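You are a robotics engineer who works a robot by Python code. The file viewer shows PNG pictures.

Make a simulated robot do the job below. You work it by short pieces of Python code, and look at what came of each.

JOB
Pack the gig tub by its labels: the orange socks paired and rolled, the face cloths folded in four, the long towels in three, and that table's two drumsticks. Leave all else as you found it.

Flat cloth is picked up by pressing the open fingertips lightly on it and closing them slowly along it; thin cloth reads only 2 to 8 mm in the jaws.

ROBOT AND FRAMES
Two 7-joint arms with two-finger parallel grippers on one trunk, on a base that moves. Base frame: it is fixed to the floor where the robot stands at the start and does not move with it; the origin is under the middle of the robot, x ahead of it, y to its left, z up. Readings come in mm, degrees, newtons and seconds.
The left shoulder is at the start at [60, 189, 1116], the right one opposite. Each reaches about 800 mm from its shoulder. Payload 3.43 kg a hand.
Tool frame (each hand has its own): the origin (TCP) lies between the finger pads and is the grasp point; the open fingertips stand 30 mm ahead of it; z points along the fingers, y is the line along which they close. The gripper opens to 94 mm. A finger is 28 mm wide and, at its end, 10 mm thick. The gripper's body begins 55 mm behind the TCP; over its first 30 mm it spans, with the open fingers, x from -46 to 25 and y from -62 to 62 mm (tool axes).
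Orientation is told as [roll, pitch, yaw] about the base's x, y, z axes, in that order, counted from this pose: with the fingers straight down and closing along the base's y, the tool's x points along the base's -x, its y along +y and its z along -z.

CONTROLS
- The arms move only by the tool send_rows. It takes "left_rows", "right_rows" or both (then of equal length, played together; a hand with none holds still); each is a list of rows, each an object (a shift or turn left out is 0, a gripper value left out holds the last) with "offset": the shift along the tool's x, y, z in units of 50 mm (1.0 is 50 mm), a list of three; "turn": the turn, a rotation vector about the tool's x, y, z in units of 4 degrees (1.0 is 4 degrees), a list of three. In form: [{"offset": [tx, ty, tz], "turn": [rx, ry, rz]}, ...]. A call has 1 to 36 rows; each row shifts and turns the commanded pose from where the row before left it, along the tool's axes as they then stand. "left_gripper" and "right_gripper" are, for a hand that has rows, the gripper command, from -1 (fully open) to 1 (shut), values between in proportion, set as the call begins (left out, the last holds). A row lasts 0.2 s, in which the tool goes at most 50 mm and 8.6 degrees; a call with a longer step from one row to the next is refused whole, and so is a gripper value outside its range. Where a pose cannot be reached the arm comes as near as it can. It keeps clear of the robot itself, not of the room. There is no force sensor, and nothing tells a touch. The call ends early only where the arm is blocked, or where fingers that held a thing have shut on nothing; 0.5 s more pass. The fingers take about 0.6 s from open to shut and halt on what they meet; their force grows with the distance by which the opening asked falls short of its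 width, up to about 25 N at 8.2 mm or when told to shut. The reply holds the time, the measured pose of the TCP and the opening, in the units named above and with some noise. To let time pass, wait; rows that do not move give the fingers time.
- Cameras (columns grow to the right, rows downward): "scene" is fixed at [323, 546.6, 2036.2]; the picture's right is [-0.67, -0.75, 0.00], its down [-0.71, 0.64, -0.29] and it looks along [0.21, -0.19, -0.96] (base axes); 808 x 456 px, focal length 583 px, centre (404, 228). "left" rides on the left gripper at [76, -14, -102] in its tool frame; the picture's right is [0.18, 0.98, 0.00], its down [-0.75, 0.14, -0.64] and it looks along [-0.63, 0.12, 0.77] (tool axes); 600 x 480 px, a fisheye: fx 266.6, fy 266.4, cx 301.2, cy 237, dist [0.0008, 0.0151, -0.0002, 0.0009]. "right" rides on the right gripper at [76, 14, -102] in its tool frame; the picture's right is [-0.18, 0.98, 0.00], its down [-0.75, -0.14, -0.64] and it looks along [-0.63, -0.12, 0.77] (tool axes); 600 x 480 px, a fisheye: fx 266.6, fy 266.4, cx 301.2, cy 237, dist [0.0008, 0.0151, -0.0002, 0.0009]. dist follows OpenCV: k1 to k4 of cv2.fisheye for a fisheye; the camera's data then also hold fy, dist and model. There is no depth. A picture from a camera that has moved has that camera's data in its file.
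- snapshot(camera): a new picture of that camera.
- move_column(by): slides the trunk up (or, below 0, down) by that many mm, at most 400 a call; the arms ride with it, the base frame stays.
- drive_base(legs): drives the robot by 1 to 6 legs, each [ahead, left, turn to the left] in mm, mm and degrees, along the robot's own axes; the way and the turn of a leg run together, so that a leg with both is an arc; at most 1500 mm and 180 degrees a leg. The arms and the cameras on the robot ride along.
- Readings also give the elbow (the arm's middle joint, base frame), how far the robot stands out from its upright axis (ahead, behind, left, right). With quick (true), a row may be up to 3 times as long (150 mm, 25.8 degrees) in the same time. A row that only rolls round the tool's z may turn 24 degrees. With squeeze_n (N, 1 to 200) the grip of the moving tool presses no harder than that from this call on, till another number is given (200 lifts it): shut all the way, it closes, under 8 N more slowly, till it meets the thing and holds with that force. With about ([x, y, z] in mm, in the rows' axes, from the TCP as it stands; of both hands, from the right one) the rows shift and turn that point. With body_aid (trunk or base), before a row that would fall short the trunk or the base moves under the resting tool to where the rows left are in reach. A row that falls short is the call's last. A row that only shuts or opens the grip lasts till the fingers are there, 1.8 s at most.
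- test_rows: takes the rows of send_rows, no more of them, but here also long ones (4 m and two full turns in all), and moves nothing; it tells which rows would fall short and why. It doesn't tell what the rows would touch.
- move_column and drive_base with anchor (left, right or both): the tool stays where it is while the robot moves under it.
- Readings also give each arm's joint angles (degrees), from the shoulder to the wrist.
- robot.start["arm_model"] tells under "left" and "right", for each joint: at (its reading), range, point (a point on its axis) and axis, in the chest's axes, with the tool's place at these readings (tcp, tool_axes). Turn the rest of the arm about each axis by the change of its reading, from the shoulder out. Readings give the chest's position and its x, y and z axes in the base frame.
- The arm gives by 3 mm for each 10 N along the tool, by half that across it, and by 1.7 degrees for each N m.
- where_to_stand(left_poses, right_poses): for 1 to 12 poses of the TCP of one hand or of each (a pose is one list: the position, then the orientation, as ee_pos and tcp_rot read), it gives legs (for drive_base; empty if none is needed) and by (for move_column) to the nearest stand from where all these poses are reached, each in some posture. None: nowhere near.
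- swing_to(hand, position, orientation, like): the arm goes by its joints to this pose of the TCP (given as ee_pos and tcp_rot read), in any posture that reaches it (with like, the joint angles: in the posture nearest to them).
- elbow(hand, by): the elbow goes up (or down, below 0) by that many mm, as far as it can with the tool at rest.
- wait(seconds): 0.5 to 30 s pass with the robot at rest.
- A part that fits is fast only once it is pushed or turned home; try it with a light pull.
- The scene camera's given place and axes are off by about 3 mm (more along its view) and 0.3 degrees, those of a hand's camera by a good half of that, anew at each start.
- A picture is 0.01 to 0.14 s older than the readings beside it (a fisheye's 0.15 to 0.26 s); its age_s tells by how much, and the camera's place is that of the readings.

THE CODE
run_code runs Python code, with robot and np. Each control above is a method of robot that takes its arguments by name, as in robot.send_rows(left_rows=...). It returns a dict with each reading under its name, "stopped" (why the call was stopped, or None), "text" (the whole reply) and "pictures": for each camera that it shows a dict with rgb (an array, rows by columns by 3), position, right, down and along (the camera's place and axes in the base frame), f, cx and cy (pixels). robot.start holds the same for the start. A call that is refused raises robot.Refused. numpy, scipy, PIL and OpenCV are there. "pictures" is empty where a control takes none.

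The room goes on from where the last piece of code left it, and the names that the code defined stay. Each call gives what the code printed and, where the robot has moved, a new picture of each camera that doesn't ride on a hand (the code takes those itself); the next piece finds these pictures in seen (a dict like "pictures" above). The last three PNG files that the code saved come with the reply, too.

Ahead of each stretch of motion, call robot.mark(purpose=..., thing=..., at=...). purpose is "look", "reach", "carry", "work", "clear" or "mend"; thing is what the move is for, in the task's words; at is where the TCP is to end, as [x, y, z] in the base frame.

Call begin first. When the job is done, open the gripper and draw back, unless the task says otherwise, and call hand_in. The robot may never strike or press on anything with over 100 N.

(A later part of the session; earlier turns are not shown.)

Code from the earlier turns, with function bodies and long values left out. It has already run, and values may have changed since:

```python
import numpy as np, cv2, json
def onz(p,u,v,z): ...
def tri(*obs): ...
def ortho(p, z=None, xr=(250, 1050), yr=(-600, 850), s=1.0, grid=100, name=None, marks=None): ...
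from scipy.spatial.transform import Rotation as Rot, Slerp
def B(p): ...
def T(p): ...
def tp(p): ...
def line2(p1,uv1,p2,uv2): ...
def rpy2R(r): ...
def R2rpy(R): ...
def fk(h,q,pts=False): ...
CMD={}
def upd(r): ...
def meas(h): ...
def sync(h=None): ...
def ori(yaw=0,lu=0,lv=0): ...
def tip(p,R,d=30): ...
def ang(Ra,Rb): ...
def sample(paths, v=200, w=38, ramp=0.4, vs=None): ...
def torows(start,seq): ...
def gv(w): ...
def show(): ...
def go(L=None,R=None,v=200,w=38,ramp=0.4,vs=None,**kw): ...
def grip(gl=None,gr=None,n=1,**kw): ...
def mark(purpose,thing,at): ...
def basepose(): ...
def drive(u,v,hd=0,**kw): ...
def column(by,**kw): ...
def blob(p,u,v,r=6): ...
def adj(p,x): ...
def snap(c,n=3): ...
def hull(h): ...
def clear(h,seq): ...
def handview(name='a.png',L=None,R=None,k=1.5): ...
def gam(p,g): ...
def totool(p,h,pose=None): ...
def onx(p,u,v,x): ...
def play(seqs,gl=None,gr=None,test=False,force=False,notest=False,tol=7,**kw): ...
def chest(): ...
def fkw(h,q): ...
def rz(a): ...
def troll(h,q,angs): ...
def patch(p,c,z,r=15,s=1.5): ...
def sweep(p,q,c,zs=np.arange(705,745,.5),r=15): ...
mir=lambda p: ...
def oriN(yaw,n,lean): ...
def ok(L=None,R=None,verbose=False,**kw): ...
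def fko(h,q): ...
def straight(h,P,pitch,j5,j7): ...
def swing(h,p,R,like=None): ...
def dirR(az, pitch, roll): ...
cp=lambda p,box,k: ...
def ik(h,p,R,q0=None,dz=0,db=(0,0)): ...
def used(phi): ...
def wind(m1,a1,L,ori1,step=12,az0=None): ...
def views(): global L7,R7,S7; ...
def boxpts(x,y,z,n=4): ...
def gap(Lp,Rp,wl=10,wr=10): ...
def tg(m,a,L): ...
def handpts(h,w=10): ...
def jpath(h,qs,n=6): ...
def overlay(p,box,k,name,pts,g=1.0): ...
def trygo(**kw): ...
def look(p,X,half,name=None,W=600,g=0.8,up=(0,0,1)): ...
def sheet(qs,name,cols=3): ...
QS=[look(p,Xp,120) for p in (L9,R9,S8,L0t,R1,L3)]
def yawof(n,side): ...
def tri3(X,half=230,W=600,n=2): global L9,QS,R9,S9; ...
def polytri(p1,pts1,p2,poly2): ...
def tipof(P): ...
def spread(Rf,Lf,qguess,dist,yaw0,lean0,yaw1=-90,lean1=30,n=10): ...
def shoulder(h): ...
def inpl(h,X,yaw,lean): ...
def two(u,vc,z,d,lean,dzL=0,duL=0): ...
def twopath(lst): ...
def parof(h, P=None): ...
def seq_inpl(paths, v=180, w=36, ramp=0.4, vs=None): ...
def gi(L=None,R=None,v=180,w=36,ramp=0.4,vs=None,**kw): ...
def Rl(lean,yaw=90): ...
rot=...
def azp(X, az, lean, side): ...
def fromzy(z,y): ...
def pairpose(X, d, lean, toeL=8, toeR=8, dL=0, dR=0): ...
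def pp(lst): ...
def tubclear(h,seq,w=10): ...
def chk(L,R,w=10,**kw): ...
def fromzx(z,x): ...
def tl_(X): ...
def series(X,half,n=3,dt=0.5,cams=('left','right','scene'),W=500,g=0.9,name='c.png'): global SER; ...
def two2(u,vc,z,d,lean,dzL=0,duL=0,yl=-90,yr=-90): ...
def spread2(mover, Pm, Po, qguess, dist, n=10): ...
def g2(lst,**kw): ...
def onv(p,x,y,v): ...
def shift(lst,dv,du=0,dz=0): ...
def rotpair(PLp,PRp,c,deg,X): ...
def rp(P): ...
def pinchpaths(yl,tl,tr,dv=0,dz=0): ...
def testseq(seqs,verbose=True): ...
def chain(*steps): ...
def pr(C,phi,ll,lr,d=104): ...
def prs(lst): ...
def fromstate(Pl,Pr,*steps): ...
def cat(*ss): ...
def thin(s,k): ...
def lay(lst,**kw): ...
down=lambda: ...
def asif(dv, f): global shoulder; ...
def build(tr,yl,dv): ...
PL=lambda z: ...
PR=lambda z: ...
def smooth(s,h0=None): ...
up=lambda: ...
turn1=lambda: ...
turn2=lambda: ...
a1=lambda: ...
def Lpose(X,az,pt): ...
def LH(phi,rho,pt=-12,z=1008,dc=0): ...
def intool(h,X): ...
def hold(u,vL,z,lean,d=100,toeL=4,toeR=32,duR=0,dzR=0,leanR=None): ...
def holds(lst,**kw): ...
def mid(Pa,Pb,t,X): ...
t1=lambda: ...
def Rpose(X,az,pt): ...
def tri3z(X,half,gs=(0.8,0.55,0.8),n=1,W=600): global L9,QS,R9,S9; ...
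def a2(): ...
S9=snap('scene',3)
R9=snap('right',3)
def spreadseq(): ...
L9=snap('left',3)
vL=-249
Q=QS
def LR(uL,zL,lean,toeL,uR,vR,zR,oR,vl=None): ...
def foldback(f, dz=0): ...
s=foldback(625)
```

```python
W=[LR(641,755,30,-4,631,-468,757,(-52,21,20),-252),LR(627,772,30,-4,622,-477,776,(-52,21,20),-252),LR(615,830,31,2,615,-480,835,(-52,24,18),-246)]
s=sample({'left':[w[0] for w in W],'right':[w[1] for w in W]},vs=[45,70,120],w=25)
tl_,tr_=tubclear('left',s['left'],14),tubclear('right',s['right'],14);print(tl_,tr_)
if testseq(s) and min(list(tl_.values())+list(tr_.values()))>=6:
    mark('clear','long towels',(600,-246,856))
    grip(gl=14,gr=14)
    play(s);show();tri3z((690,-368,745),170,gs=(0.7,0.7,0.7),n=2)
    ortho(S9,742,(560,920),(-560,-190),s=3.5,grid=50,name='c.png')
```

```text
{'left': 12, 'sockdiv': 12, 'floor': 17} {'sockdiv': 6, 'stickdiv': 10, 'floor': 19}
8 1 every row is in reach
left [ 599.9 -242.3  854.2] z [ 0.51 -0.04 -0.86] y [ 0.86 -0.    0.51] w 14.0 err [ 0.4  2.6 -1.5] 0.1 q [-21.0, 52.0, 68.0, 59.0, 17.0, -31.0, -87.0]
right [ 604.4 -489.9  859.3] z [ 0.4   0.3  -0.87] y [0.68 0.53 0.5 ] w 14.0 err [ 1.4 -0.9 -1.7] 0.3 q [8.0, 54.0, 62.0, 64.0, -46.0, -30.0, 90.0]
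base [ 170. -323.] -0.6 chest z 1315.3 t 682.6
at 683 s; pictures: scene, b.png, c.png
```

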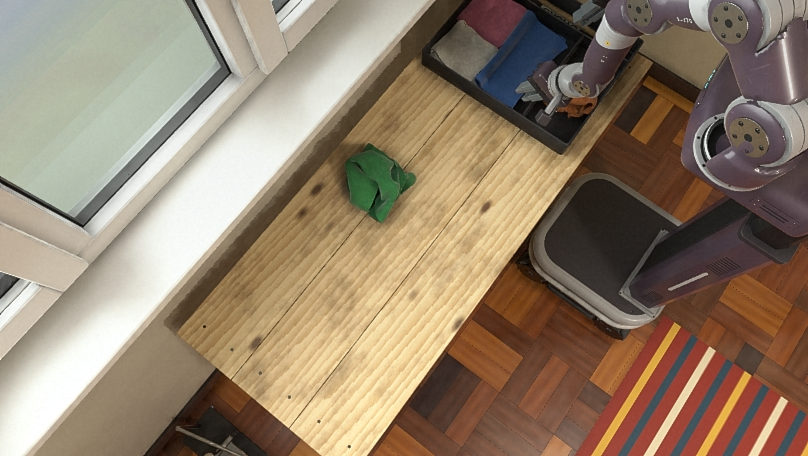

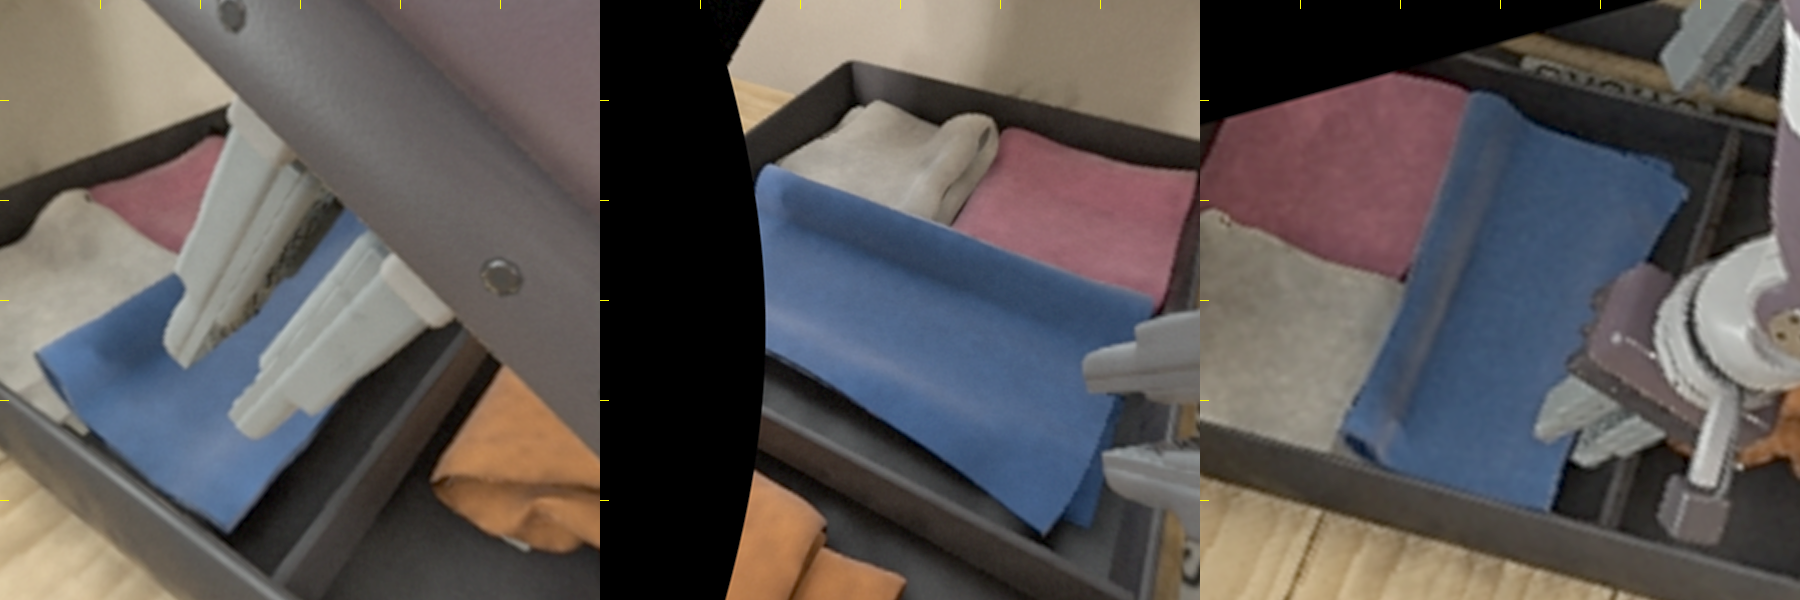

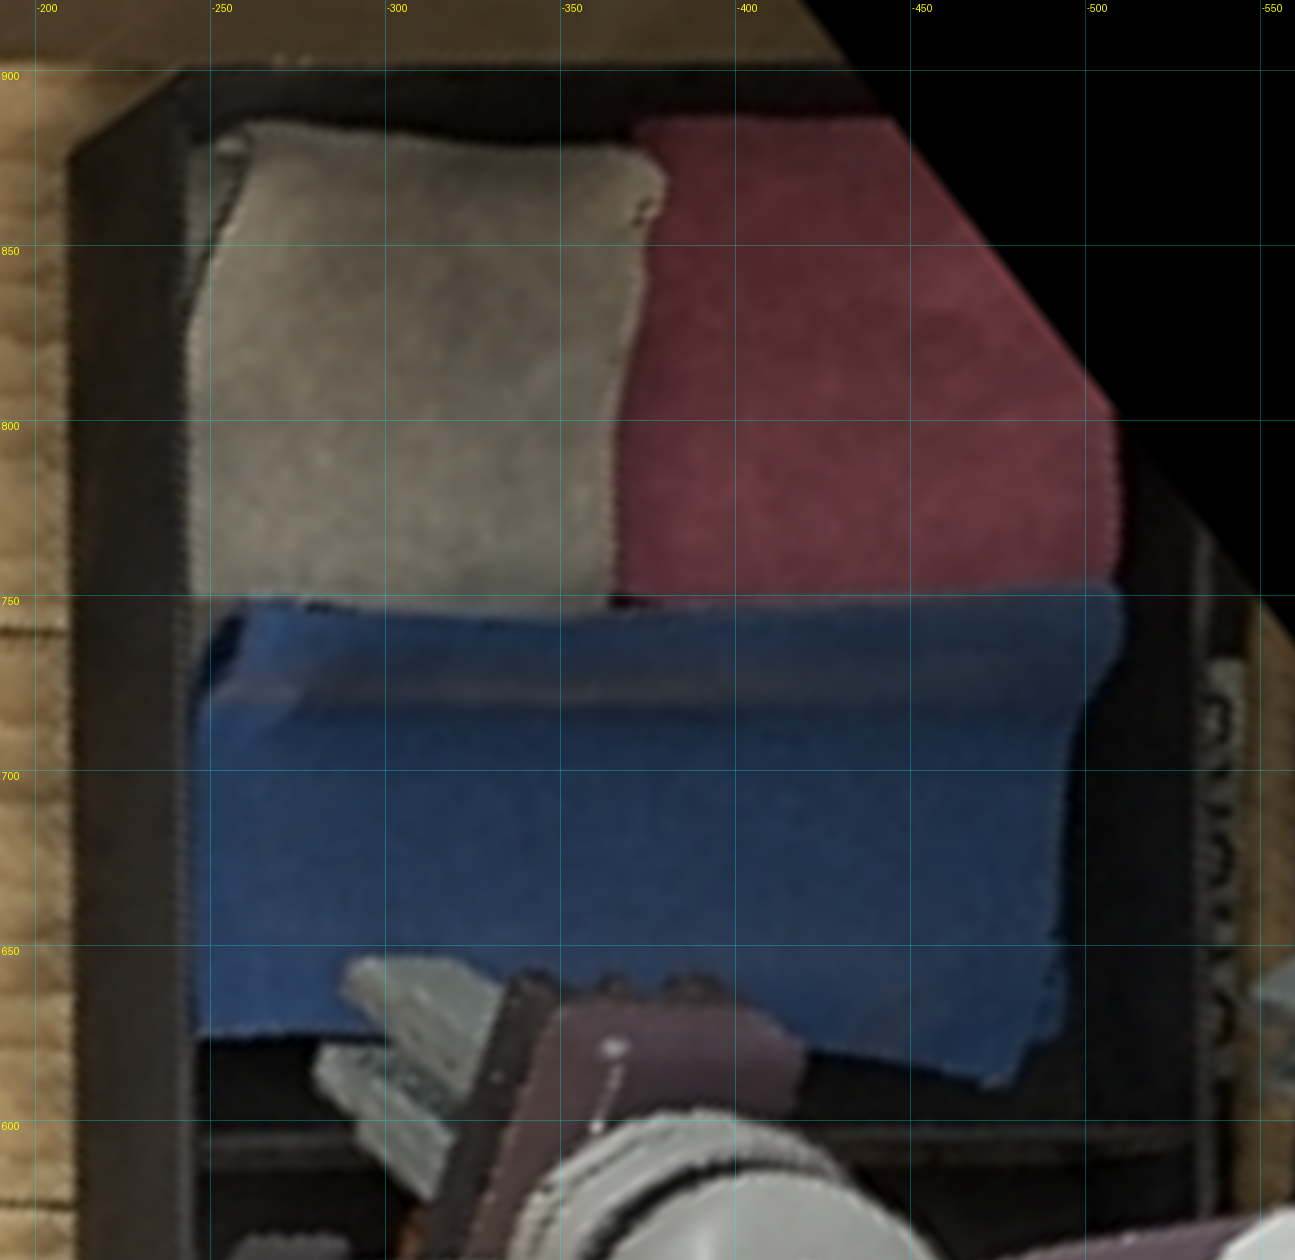

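```python
mark('reach','long towels',(690,130,870))
drive(175,-70,hd=-0.4);show()
s=seq_inpl({'left':[(650,80,850,-75,35),(695,135,845,-45,38)]},v=150,w=36)
if testseq(s):
    play(s,gl=44);show();tri3z((780,115,750),115,gs=(0.7,0.7,0.7),n=3);handview('a.png',L9,R9)
```

```text
left [602.2  23.2 854.5] z [ 0.51 -0.03 -0.86] y [0.86 0.   0.51] w 14.0 err [0. 0. 0.] 0.0 q [-21.0, 52.0, 68.0, 59.0, 17.0, -31.0, -87.0]
right [ 607.6 -224.   860.1] z [ 0.4   0.3  -0.87] y [0.68 0.54 0.5 ] w 14.0 err [0. 0. 0.] 0.0 q [7.0, 54.0, 62.0, 64.0, -44.0, -30.0, 89.0]
base [178. -59.] -0.1 chest z 1315.3 t 684.6
9 1 every row is in reach
left [676.9 137.2 868.5] z [ 0.61  0.01 -0.79] y [0.56 0.71 0.44] w 43.9 err [ 0.4  2.5 -0.1] 0.3 q [1.0, 55.0, 66.0, 53.0, 0.0, -32.0, -46.0]
right [ 607.6 -221.8  860.4] z [ 0.4   0.3  -0.87] y [0.68 0.54 0.5 ] w 14.0 err [0.  2.2 0.3] 0.2 q [7.0, 54.0, 62.0, 64.0, -44.0, -30.0, 89.0]
base [178. -59.] -0.1 chest z 1315.4 t 686.8
at 687 s; pictures: scene, b.png, a.png
```

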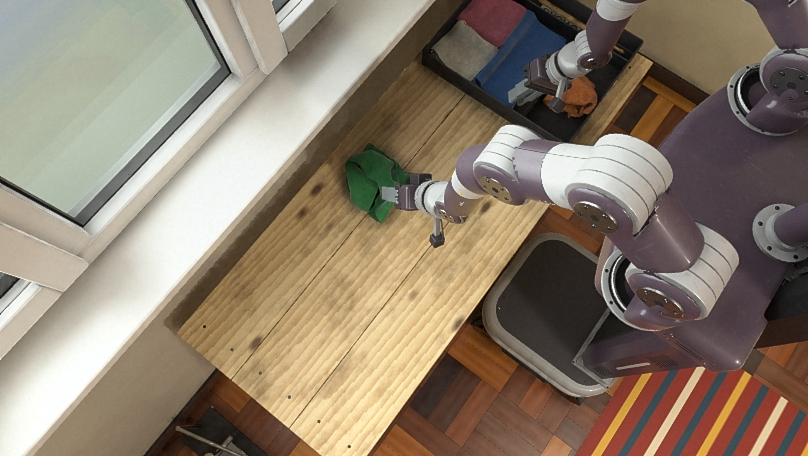

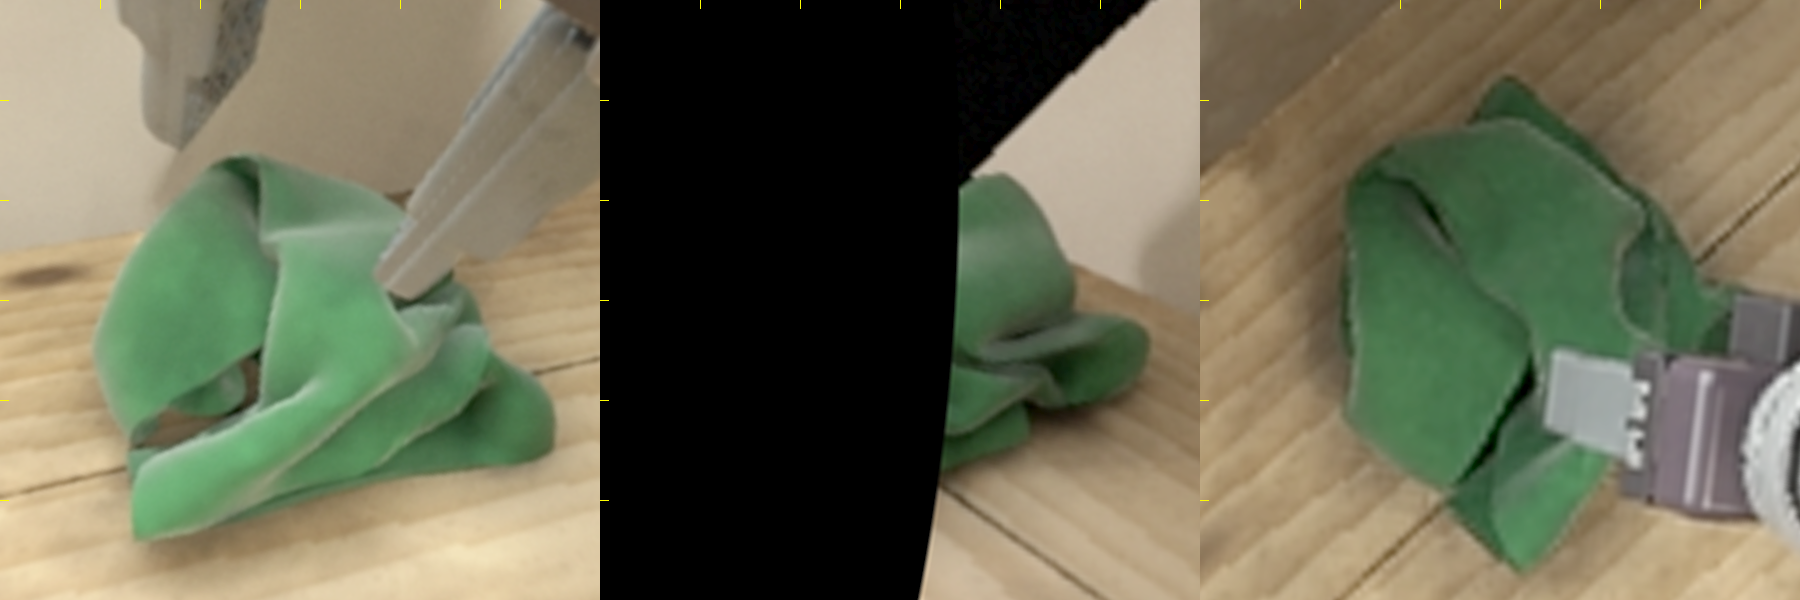

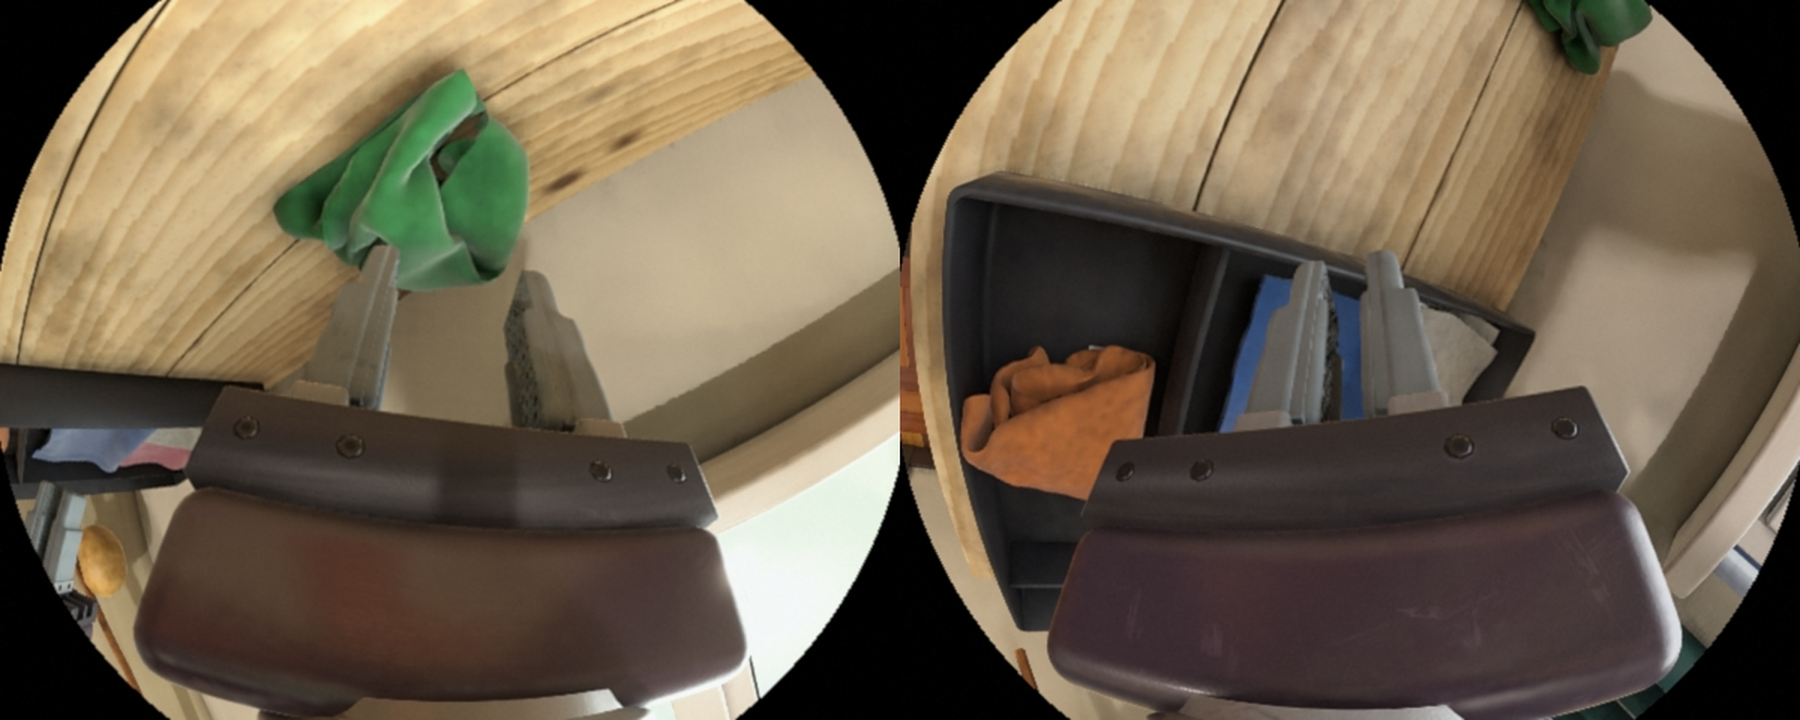

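```python
L9=snap('left',12);S9=snap('scene',12)
Y=[look(L9,(755,160,740),62,W=900,g=0.7),look(S9,(770,150,745),75,W=900,g=0.7)];sheet(Y,'c.png',2)
Q=QS
for a,b in (((130,442),(252,487)),((260,348),(330,350)),((135,540),(322,573)),((95,350),(145,412)),((240,157),(175,155)),((262,240),(262,272))):
    print(a,tri((Q[0],*a),(Q[2],*b)))
```

```text
(130, 442) (array([741.1, 181.9, 735.8]), [4.2, 4.2])
(260, 348) (array([756.3, 129.7, 752.1]), [7.4, 7.4])
(135, 540) (array([697.8, 186.3, 740.6]), [2.1, 2.1])
(95, 350) (array([791.5, 189.7, 736.8]), [3.9, 3.9])
(240, 157) (array([846.6, 118.7, 781.6]), [3.0, 3.0])
(262, 240) (array([792. , 124.8, 772.1]), [1.5, 1.5])
at 687 s; pictures: c.png
```

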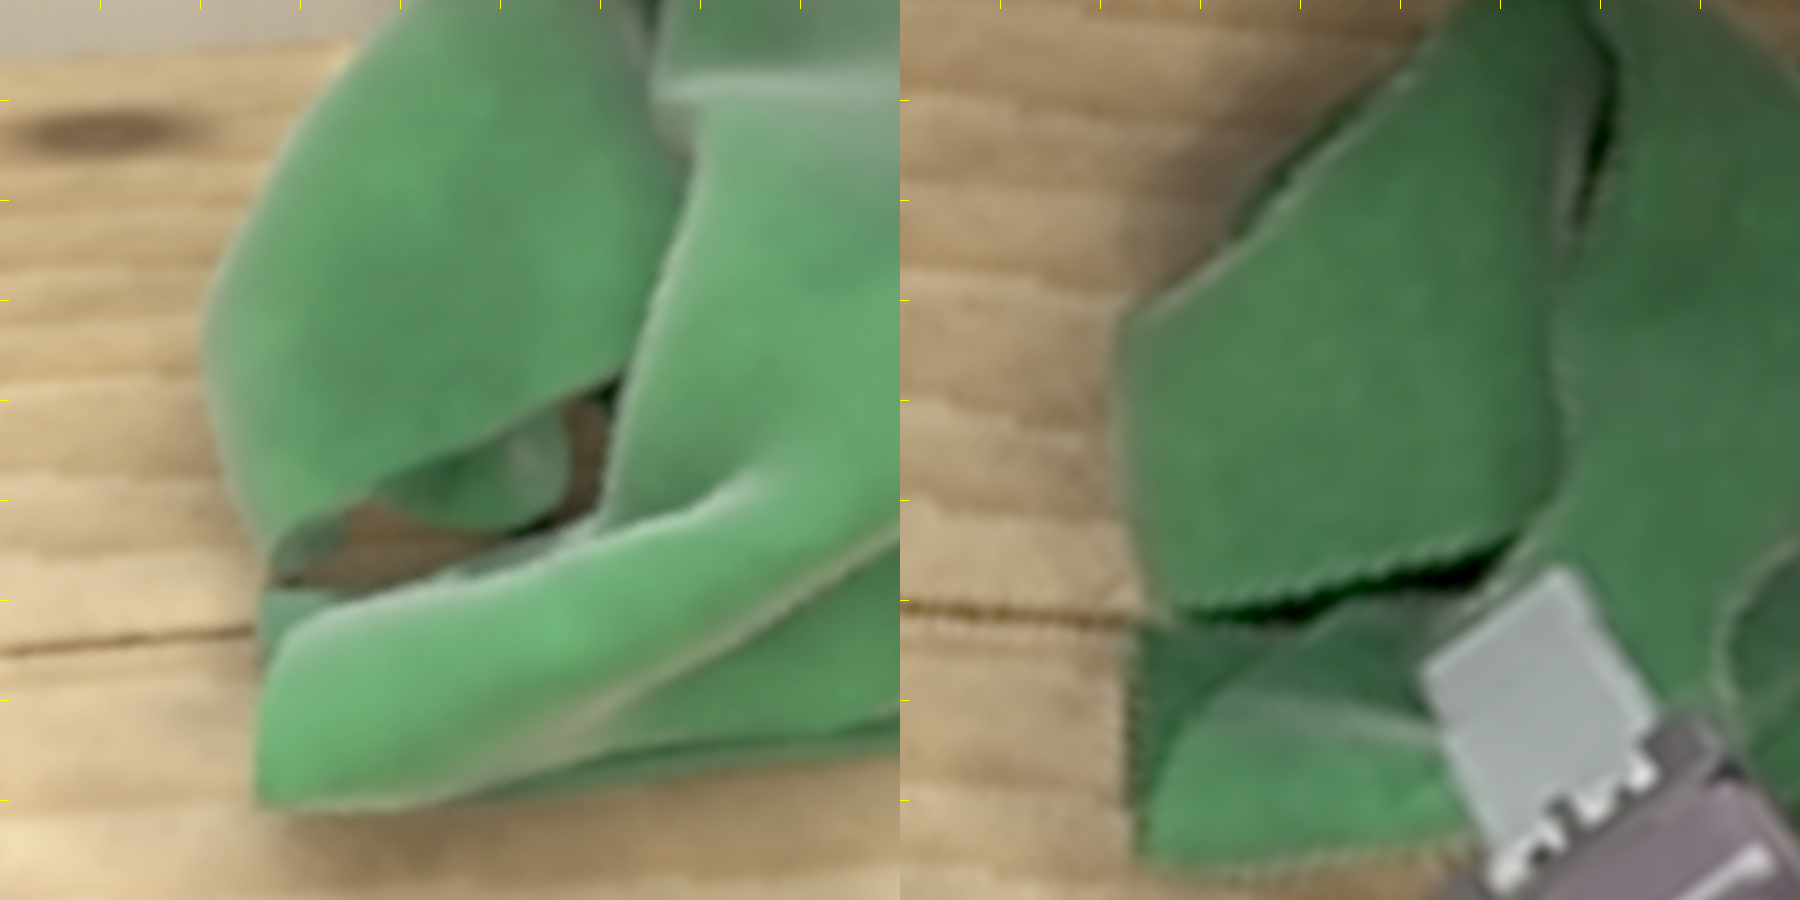

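```python
print(tri((Y[0],262,592),(Y[1],232,625)),tri((Y[0],260,803),(Y[1],250,865)))
P=polytri(Y[0],[(265,720),(290,640)],Y[1],[(250,865),(252,800),(275,745),(315,700),(380,660),(440,615)])
P=polytri(Y[0],[(330,615),(420,585),(520,555),(640,520),(740,485)],Y[1],[(315,690),(400,700),(470,715),(540,735),(700,760)])
for x,y in ((300,805),(400,803),(500,765),(600,720)): print([onz(Y[0],x,y,z).round().tolist() for z in (735,745,755)])
for x,y in ((260,870),(400,862),(540,843)): print('S',[onz(Y[1],x,y,z).round().tolist() for z in (735,745,755)])
```

```text
(array([740.7, 185.4, 730.7]), [1.7, 1.7]) (array([697. , 185.6, 742.6]), [2.6, 2.6])
(265, 720) (array([695.5, 186.3, 756.6]), [0.0, 0.0]) [250. 863.]
(290, 640) (array([711.4, 183.2, 751.5]), [0.0, 0.0]) [263. 775.]
(330, 615) (array([727.6, 175.1, 740. ]), [3.4, 3.4]) [315. 690.]
(420, 585) (array([728.1, 166.6, 741.7]), [0.0, 0.0]) [348. 694.]
(520, 555) (array([725.1, 154.5, 748.7]), [0.0, 0.0]) [429. 706.]
(640, 520) (array([719.7, 141.2, 758.5]), [0.0, 0.0]) [522. 730.]
(740, 485) (array([716.2, 130.7, 766.3]), [0.1, 0.1]) [597. 744.]
[[700.0, 183.0, 735.0], [693.0, 183.0, 745.0], [685.0, 183.0, 755.0]]
[[700.0, 172.0, 735.0], [692.0, 172.0, 745.0], [684.0, 173.0, 755.0]]
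[[704.0, 159.0, 735.0], [696.0, 161.0, 745.0], [688.0, 162.0, 755.0]]
[[709.0, 146.0, 735.0], [701.0, 148.0, 745.0], [693.0, 150.0, 755.0]]
S [[699.0, 180.0, 735.0], [697.0, 182.0, 745.0], [695.0, 184.0, 755.0]]
S [[702.0, 156.0, 735.0], [699.0, 158.0, 745.0], [697.0, 161.0, 755.0]]
S [[706.0, 132.0, 735.0], [704.0, 135.0, 745.0], [702.0, 137.0, 755.0]]
at 687 s; pictures: none, as the robot has not moved
```

```python
Lw=[(706,162,790,-88,20),(713,165,733,-92,17)]
s=seq_inpl({'left':Lw},vs=[130,65],w=40)
print(clear('left',s['left']))
if testseq(s):
    mark('reach','long towels',(704,165,762))
    play(s,gl=48)
    tri3z((713,165,740),60,gs=(0.7,0.7,0.7));b0=QS[0]
    grip(gl=0,squeeze_n=25);show()
    a=look(snap('left',1),(713,165,740),60,W=600,g=0.7);sheet([b0,a,QS[2]],'b.png')
```

```text
(141, 73)
16 1 every row is in reach
left [704.9 166.4 760.2] z [ 0.29  0.02 -0.96] y [ 0.96 -0.04  0.29] w 7.7 err [ 0.6  2.  -1.5] 0.2 q [4.0, 99.0, 10.0, 54.0, -10.0, 0.0, -86.0]
right [ 607.7 -221.8  860.3] z [ 0.4   0.3  -0.87] y [0.68 0.54 0.5 ] w 14.0 err [0.1 2.2 0.2] 0.2 q [7.0, 54.0, 62.0, 64.0, -44.0, -30.0, 89.0]
base [178. -59.] -0.1 chest z 1315.4 t 695.5
at 696 s; pictures: scene, b.png
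```

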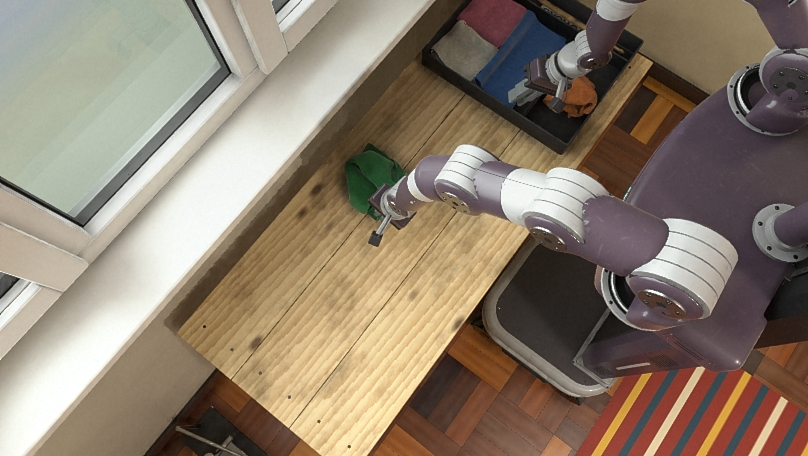

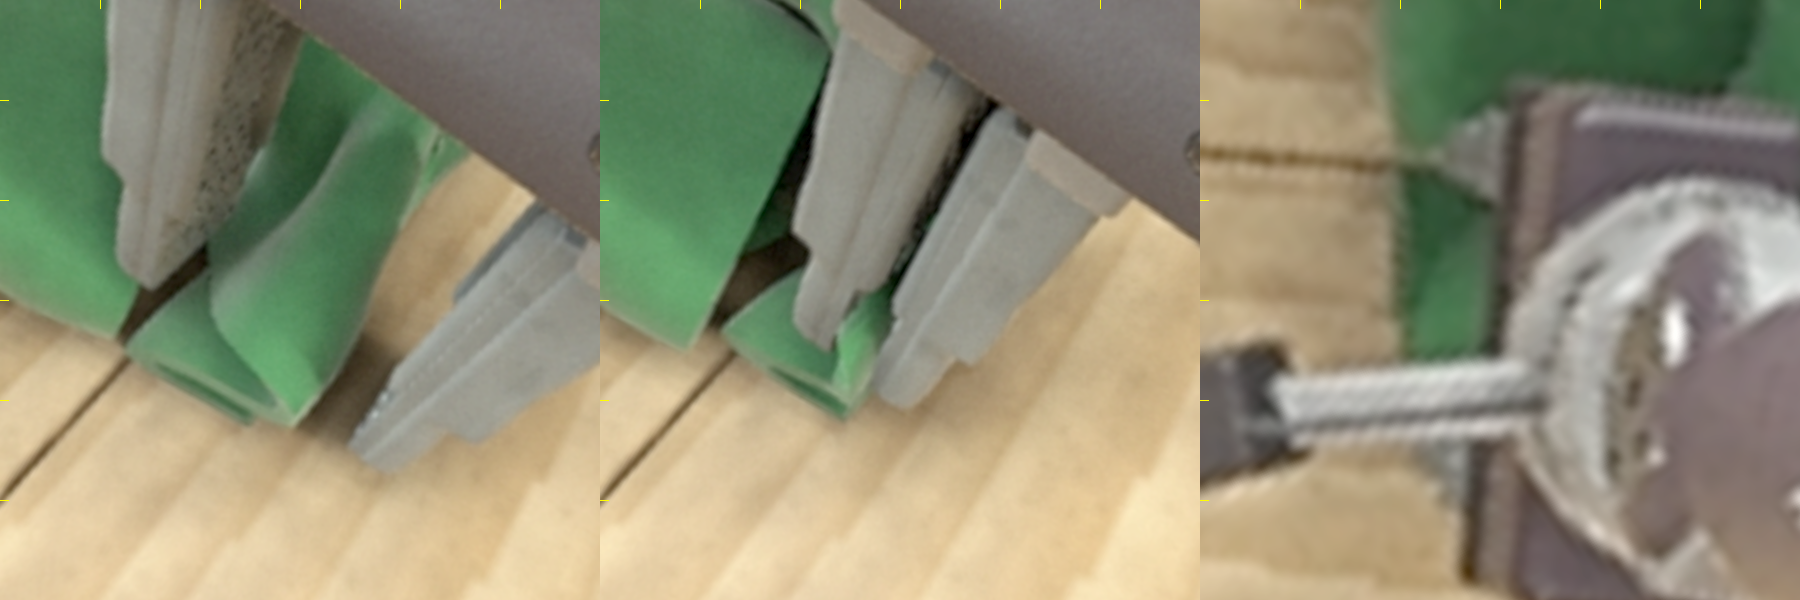

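```python
mark('carry','long towels',(650,30,1200))
gi(L=[(715,160,770,-92,20),(715,135,860,-90,30)],v=120)
column(88)
sL=seq_inpl({'left':[(700,90,1060,-80,34),(672,30,1190,-70,40)]},v=110)['left']
sR=sample({'right':[Rpose((600,-205,935),45,-38),Rpose((578,-185,950),62,-16)]},v=60,w=24)['right']
while len(sL)<len(sR): sL.append(sL[-1])
while len(sR)<len(sL): sR.append(sR[-1])
s={'left':sL,'right':sR};print(tubclear('right',sR,44))
if testseq(s):
    play(s,gr=60);robot.wait(seconds=1);show();tri3z((672,30,1010),240,gs=(0.8,0.55,0.8));handview('a.png',L9,R9)
```

```text
{}
28 1 every row is in reach
left [ 651.1   33.2 1213.2] z [ 0.63 -0.14 -0.76] y [0.74 0.38 0.55] w 7.2 err [-2.  -1.1  0.2] 0.5 q [-14.0, -19.0, 89.0, 75.0, 6.0, -6.0, -63.0]
right [ 563.9 -211.6  958. ] z [ 0.45  0.85 -0.27] y [-0.88  0.47  0.  ] w 60.3 err [-0.5 -1.2 -0.3] 0.2 q [31.0, 80.0, 64.0, 33.0, -94.0, -74.0, 4.0]
base [178. -59.] -0.1 chest z 1402.1 t 707.6
at 709 s; pictures: scene, b.png, a.png
```

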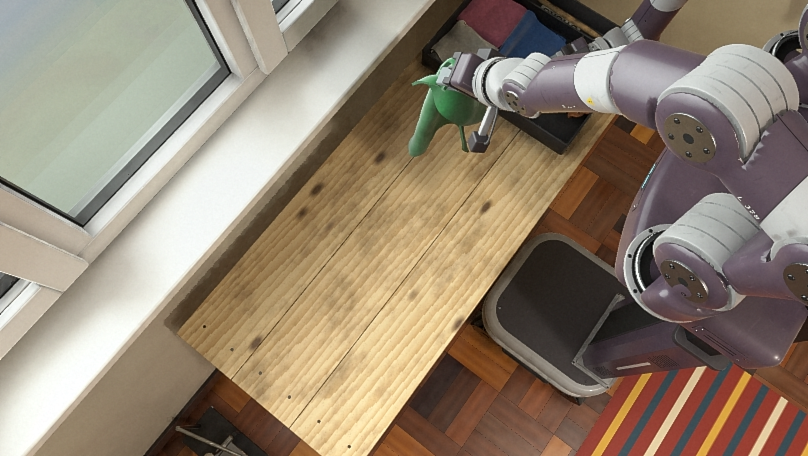

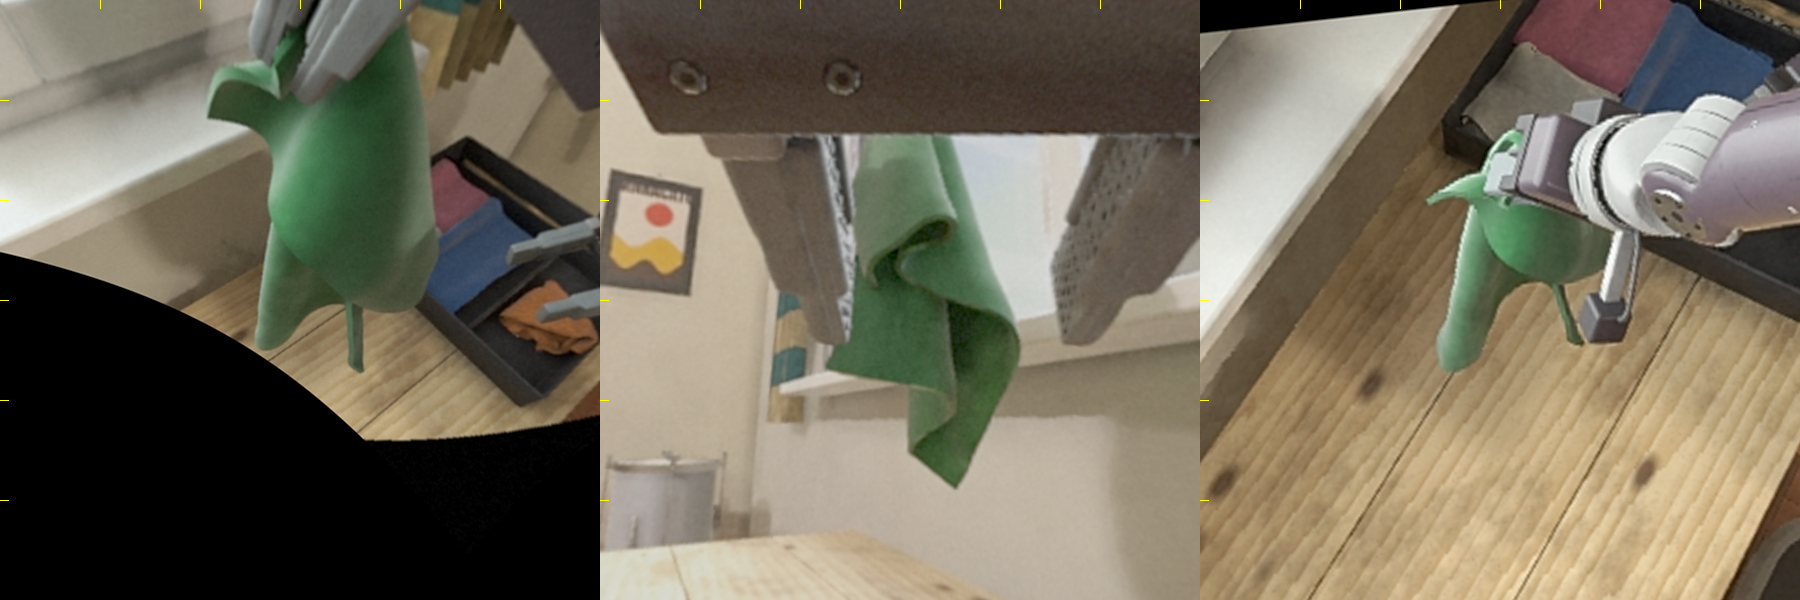

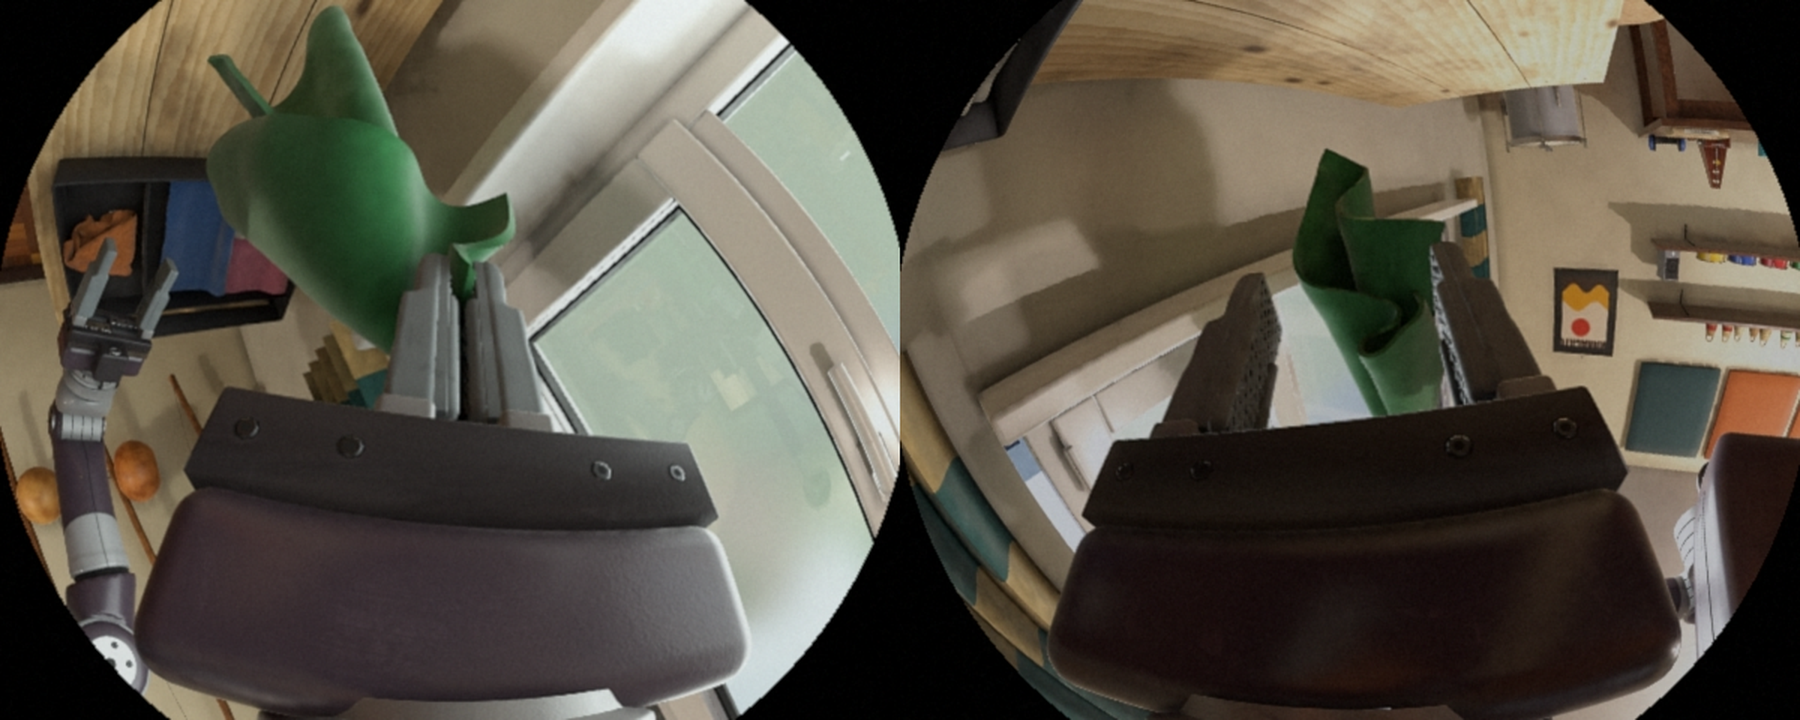

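```python
Q=QS;tL=tipof(meas('left'));print(tL.round())
for nm,obs in (('K',((Q[0],210,115),(Q[2],228,201))),('low L-R',((Q[0],358,371),(Q[1],356,488))),('low R-S',((Q[1],356,488),(Q[2],382,344))),('low2',((Q[0],358,371),(Q[1],310,452))),('low2 S',((Q[2],382,344),(Q[1],310,452))),('c226 L',((Q[0],358,371),(Q[1],226,368))),('c226 S',((Q[2],382,344),(Q[1],226,368))),('lobe',((Q[0],262,348),(Q[2],250,372))),('lobe R',((Q[0],262,348),(Q[1],310,452)))):
    r=tri(*obs);print(nm,r,round(np.linalg.norm(r[0]-tL)))
L9=snap('left',1);R9=snap('right',2);S9=snap('scene',1)
Y=[look(L9,(650,30,930),130,W=700,g=0.7),look(R9,(660,20,960),130,W=700,g=0.5),look(S9,(650,30,930),130,W=700,g=0.7)];sheet(Y,'c.png')
```

```text
[ 670.   29. 1190.]
K (array([ 721.8,   48.1, 1148.5]), [1.3, 1.3]) 69
low L-R (array([647.3, -32.2, 868. ]), [28.2, 28.2]) 329
low R-S (array([642.9, -45.1, 869. ]), [25.1, 25.1]) 331
low2 (array([635.2, -17.4, 891.4]), [17.9, 17.9]) 305
low2 S (array([631.5, -28.6, 891.7]), [16.0, 16.0]) 307
c226 L (array([607.9,  12.4, 951.1]), [1.7, 1.7]) 248
c226 S (array([605.6,   6.7, 950.4]), [1.5, 1.5]) 249
lobe (array([705.7,  58.5, 882.8]), [1.0, 1.0]) 311
lobe R (array([699.3,  61.3, 892.3]), [1.8, 1.8]) 301
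at 709 s; pictures: none, as the robot has not moved
```

View /workdir/runs/start0/c.png

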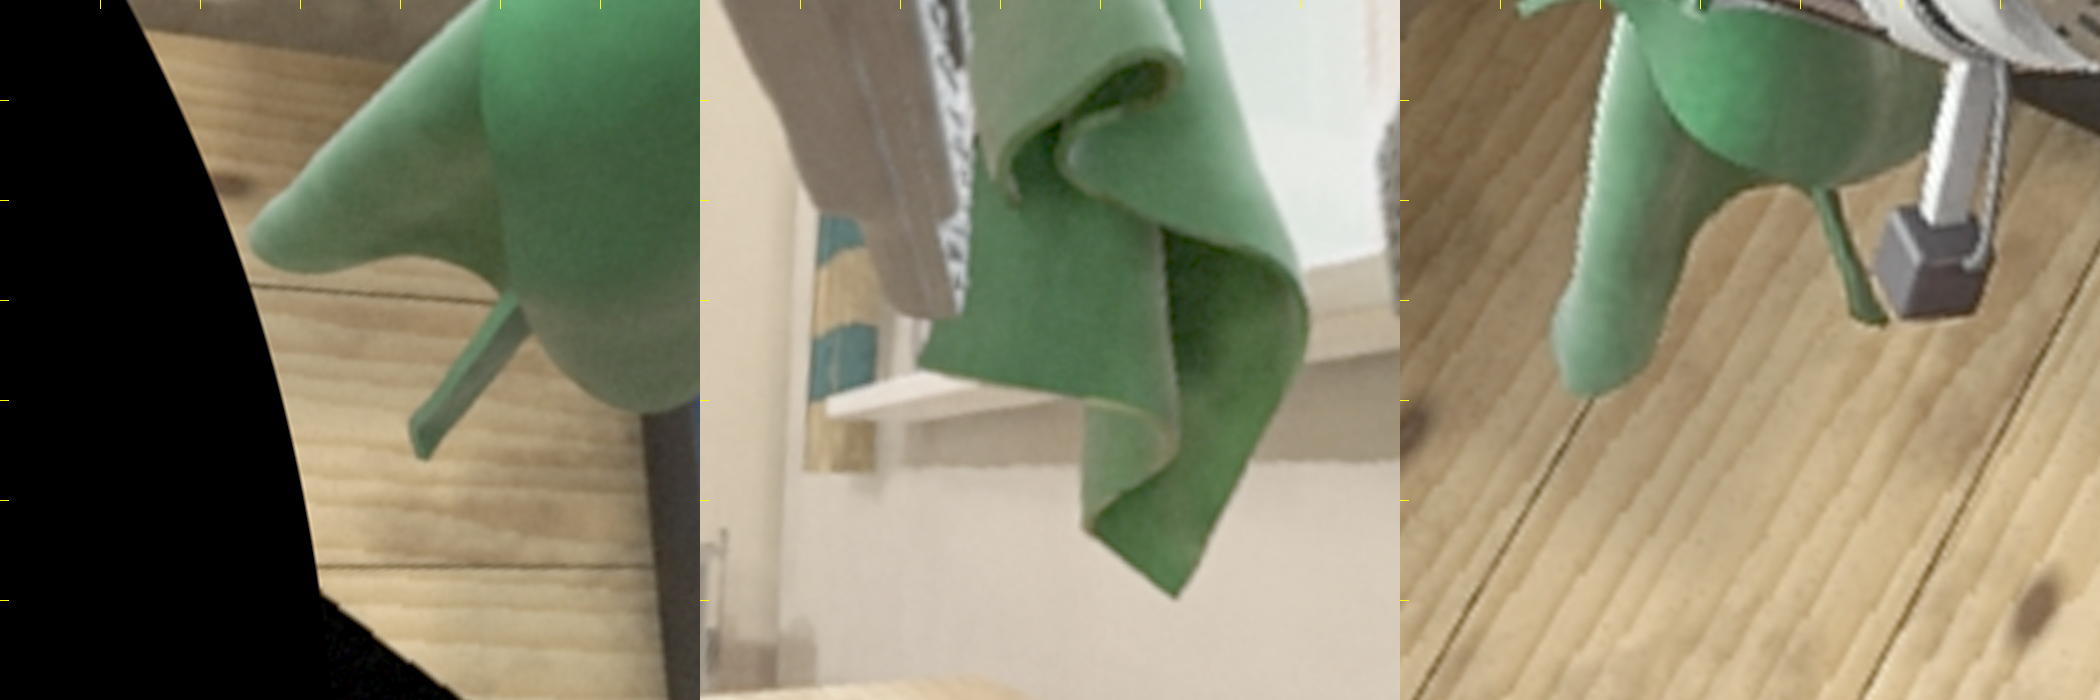

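```python
sL=seq_inpl({'left':[(662,30,1208,-45,28),(652,28,1225,-2,18)]},v=60,w=24)['left']
sR=sample({'right':[Rpose((575,-130,968),54,8)]},v=30,w=9)['right']
while len(sL)<len(sR): sL.append(sL[-1])
while len(sR)<len(sL): sR.append(sR[-1])
s={'left':sL,'right':sR}
if testseq(s):
    mark('reach','long towels',sR[-1][0])
    play(s,gr=40);robot.wait(seconds=2);show();series((650,-20,985),110,n=2,dt=0.5,W=600,g=0.65)
```

```text
17 1 left hand would fall short: row 11, 12, 13, 14 (row 11: the arm can't take that pose from this posture; short by 2.0 mm and 4.0 degrees; another posture of the arm reaches the last pose; with body_aid the robot looks for a place from which the rows are in reach)
at 709 s; pictures: scene
```

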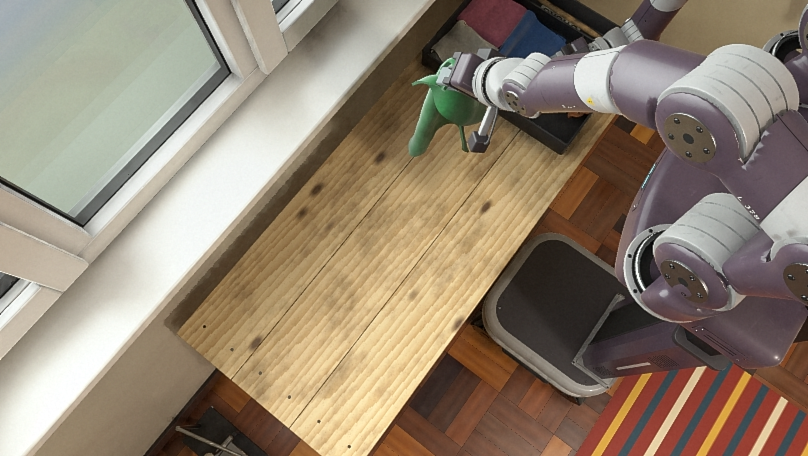

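```python
def pad2(sL,sR):
    sL=list(sL);sR=list(sR)
    while len(sL)<len(sR): sL.append(sL[-1])
    while len(sR)<len(sL): sR.append(sR[-1])
    return {'left':sL,'right':sR}
sR=sample({'right':[Rpose((575,-130,968),54,8)]},v=30,w=9)['right']
found=None
for path in ([(675,29,1190,-55,28),(660,28,1215,-25,18),(652,28,1225,-2,16)],[(680,29,1190,-60,24),(652,28,1225,-2,14)],[(662,30,1208,-45,28),(652,28,1225,-2,18)]):
    for dg in (0,-1,1,-2,2):
        sL=seq_inpl({'left':path},v=60,w=24)['left'];sL=[(P[0],rz(0)@P[1]) if dg==0 else rot(P,dg) for P in sL]
        s=pad2(sL,sR)
        if testseq(s,False): found=s;print(path,dg);break
    if found: break
if found:
    mark('reach','long towels',sR[-1][0])
    play(found,gr=40);robot.wait(seconds=2);show();series((650,-20,985),110,n=2,dt=0.5,W=600,g=0.65)
```

```text
[(675, 29, 1190, -55, 28), (660, 28, 1215, -25, 18), (652, 28, 1225, -2, 16)] 0
left [ 641.3   29.  1253.9] z [ 0.27 -0.06 -0.96] y [ 0.04  1.   -0.05] w 7.0 err [-2.7 -0.9  0.1] 0.4 q [-14.0, 25.0, 9.0, 114.0, -2.0, 16.0, 14.0]
right [ 557.3 -155.   963. ] z [0.58 0.8  0.14] y [-0.81  0.59  0.  ] w 40.3 err [-0.2 -0.9 -0.8] 0.3 q [20.0, 103.0, 55.0, 23.0, -74.0, -98.0, -1.0]
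base [178. -59.] -0.1 chest z 1402.1 t 715.0
at 719 s; pictures: scene, c.png
```

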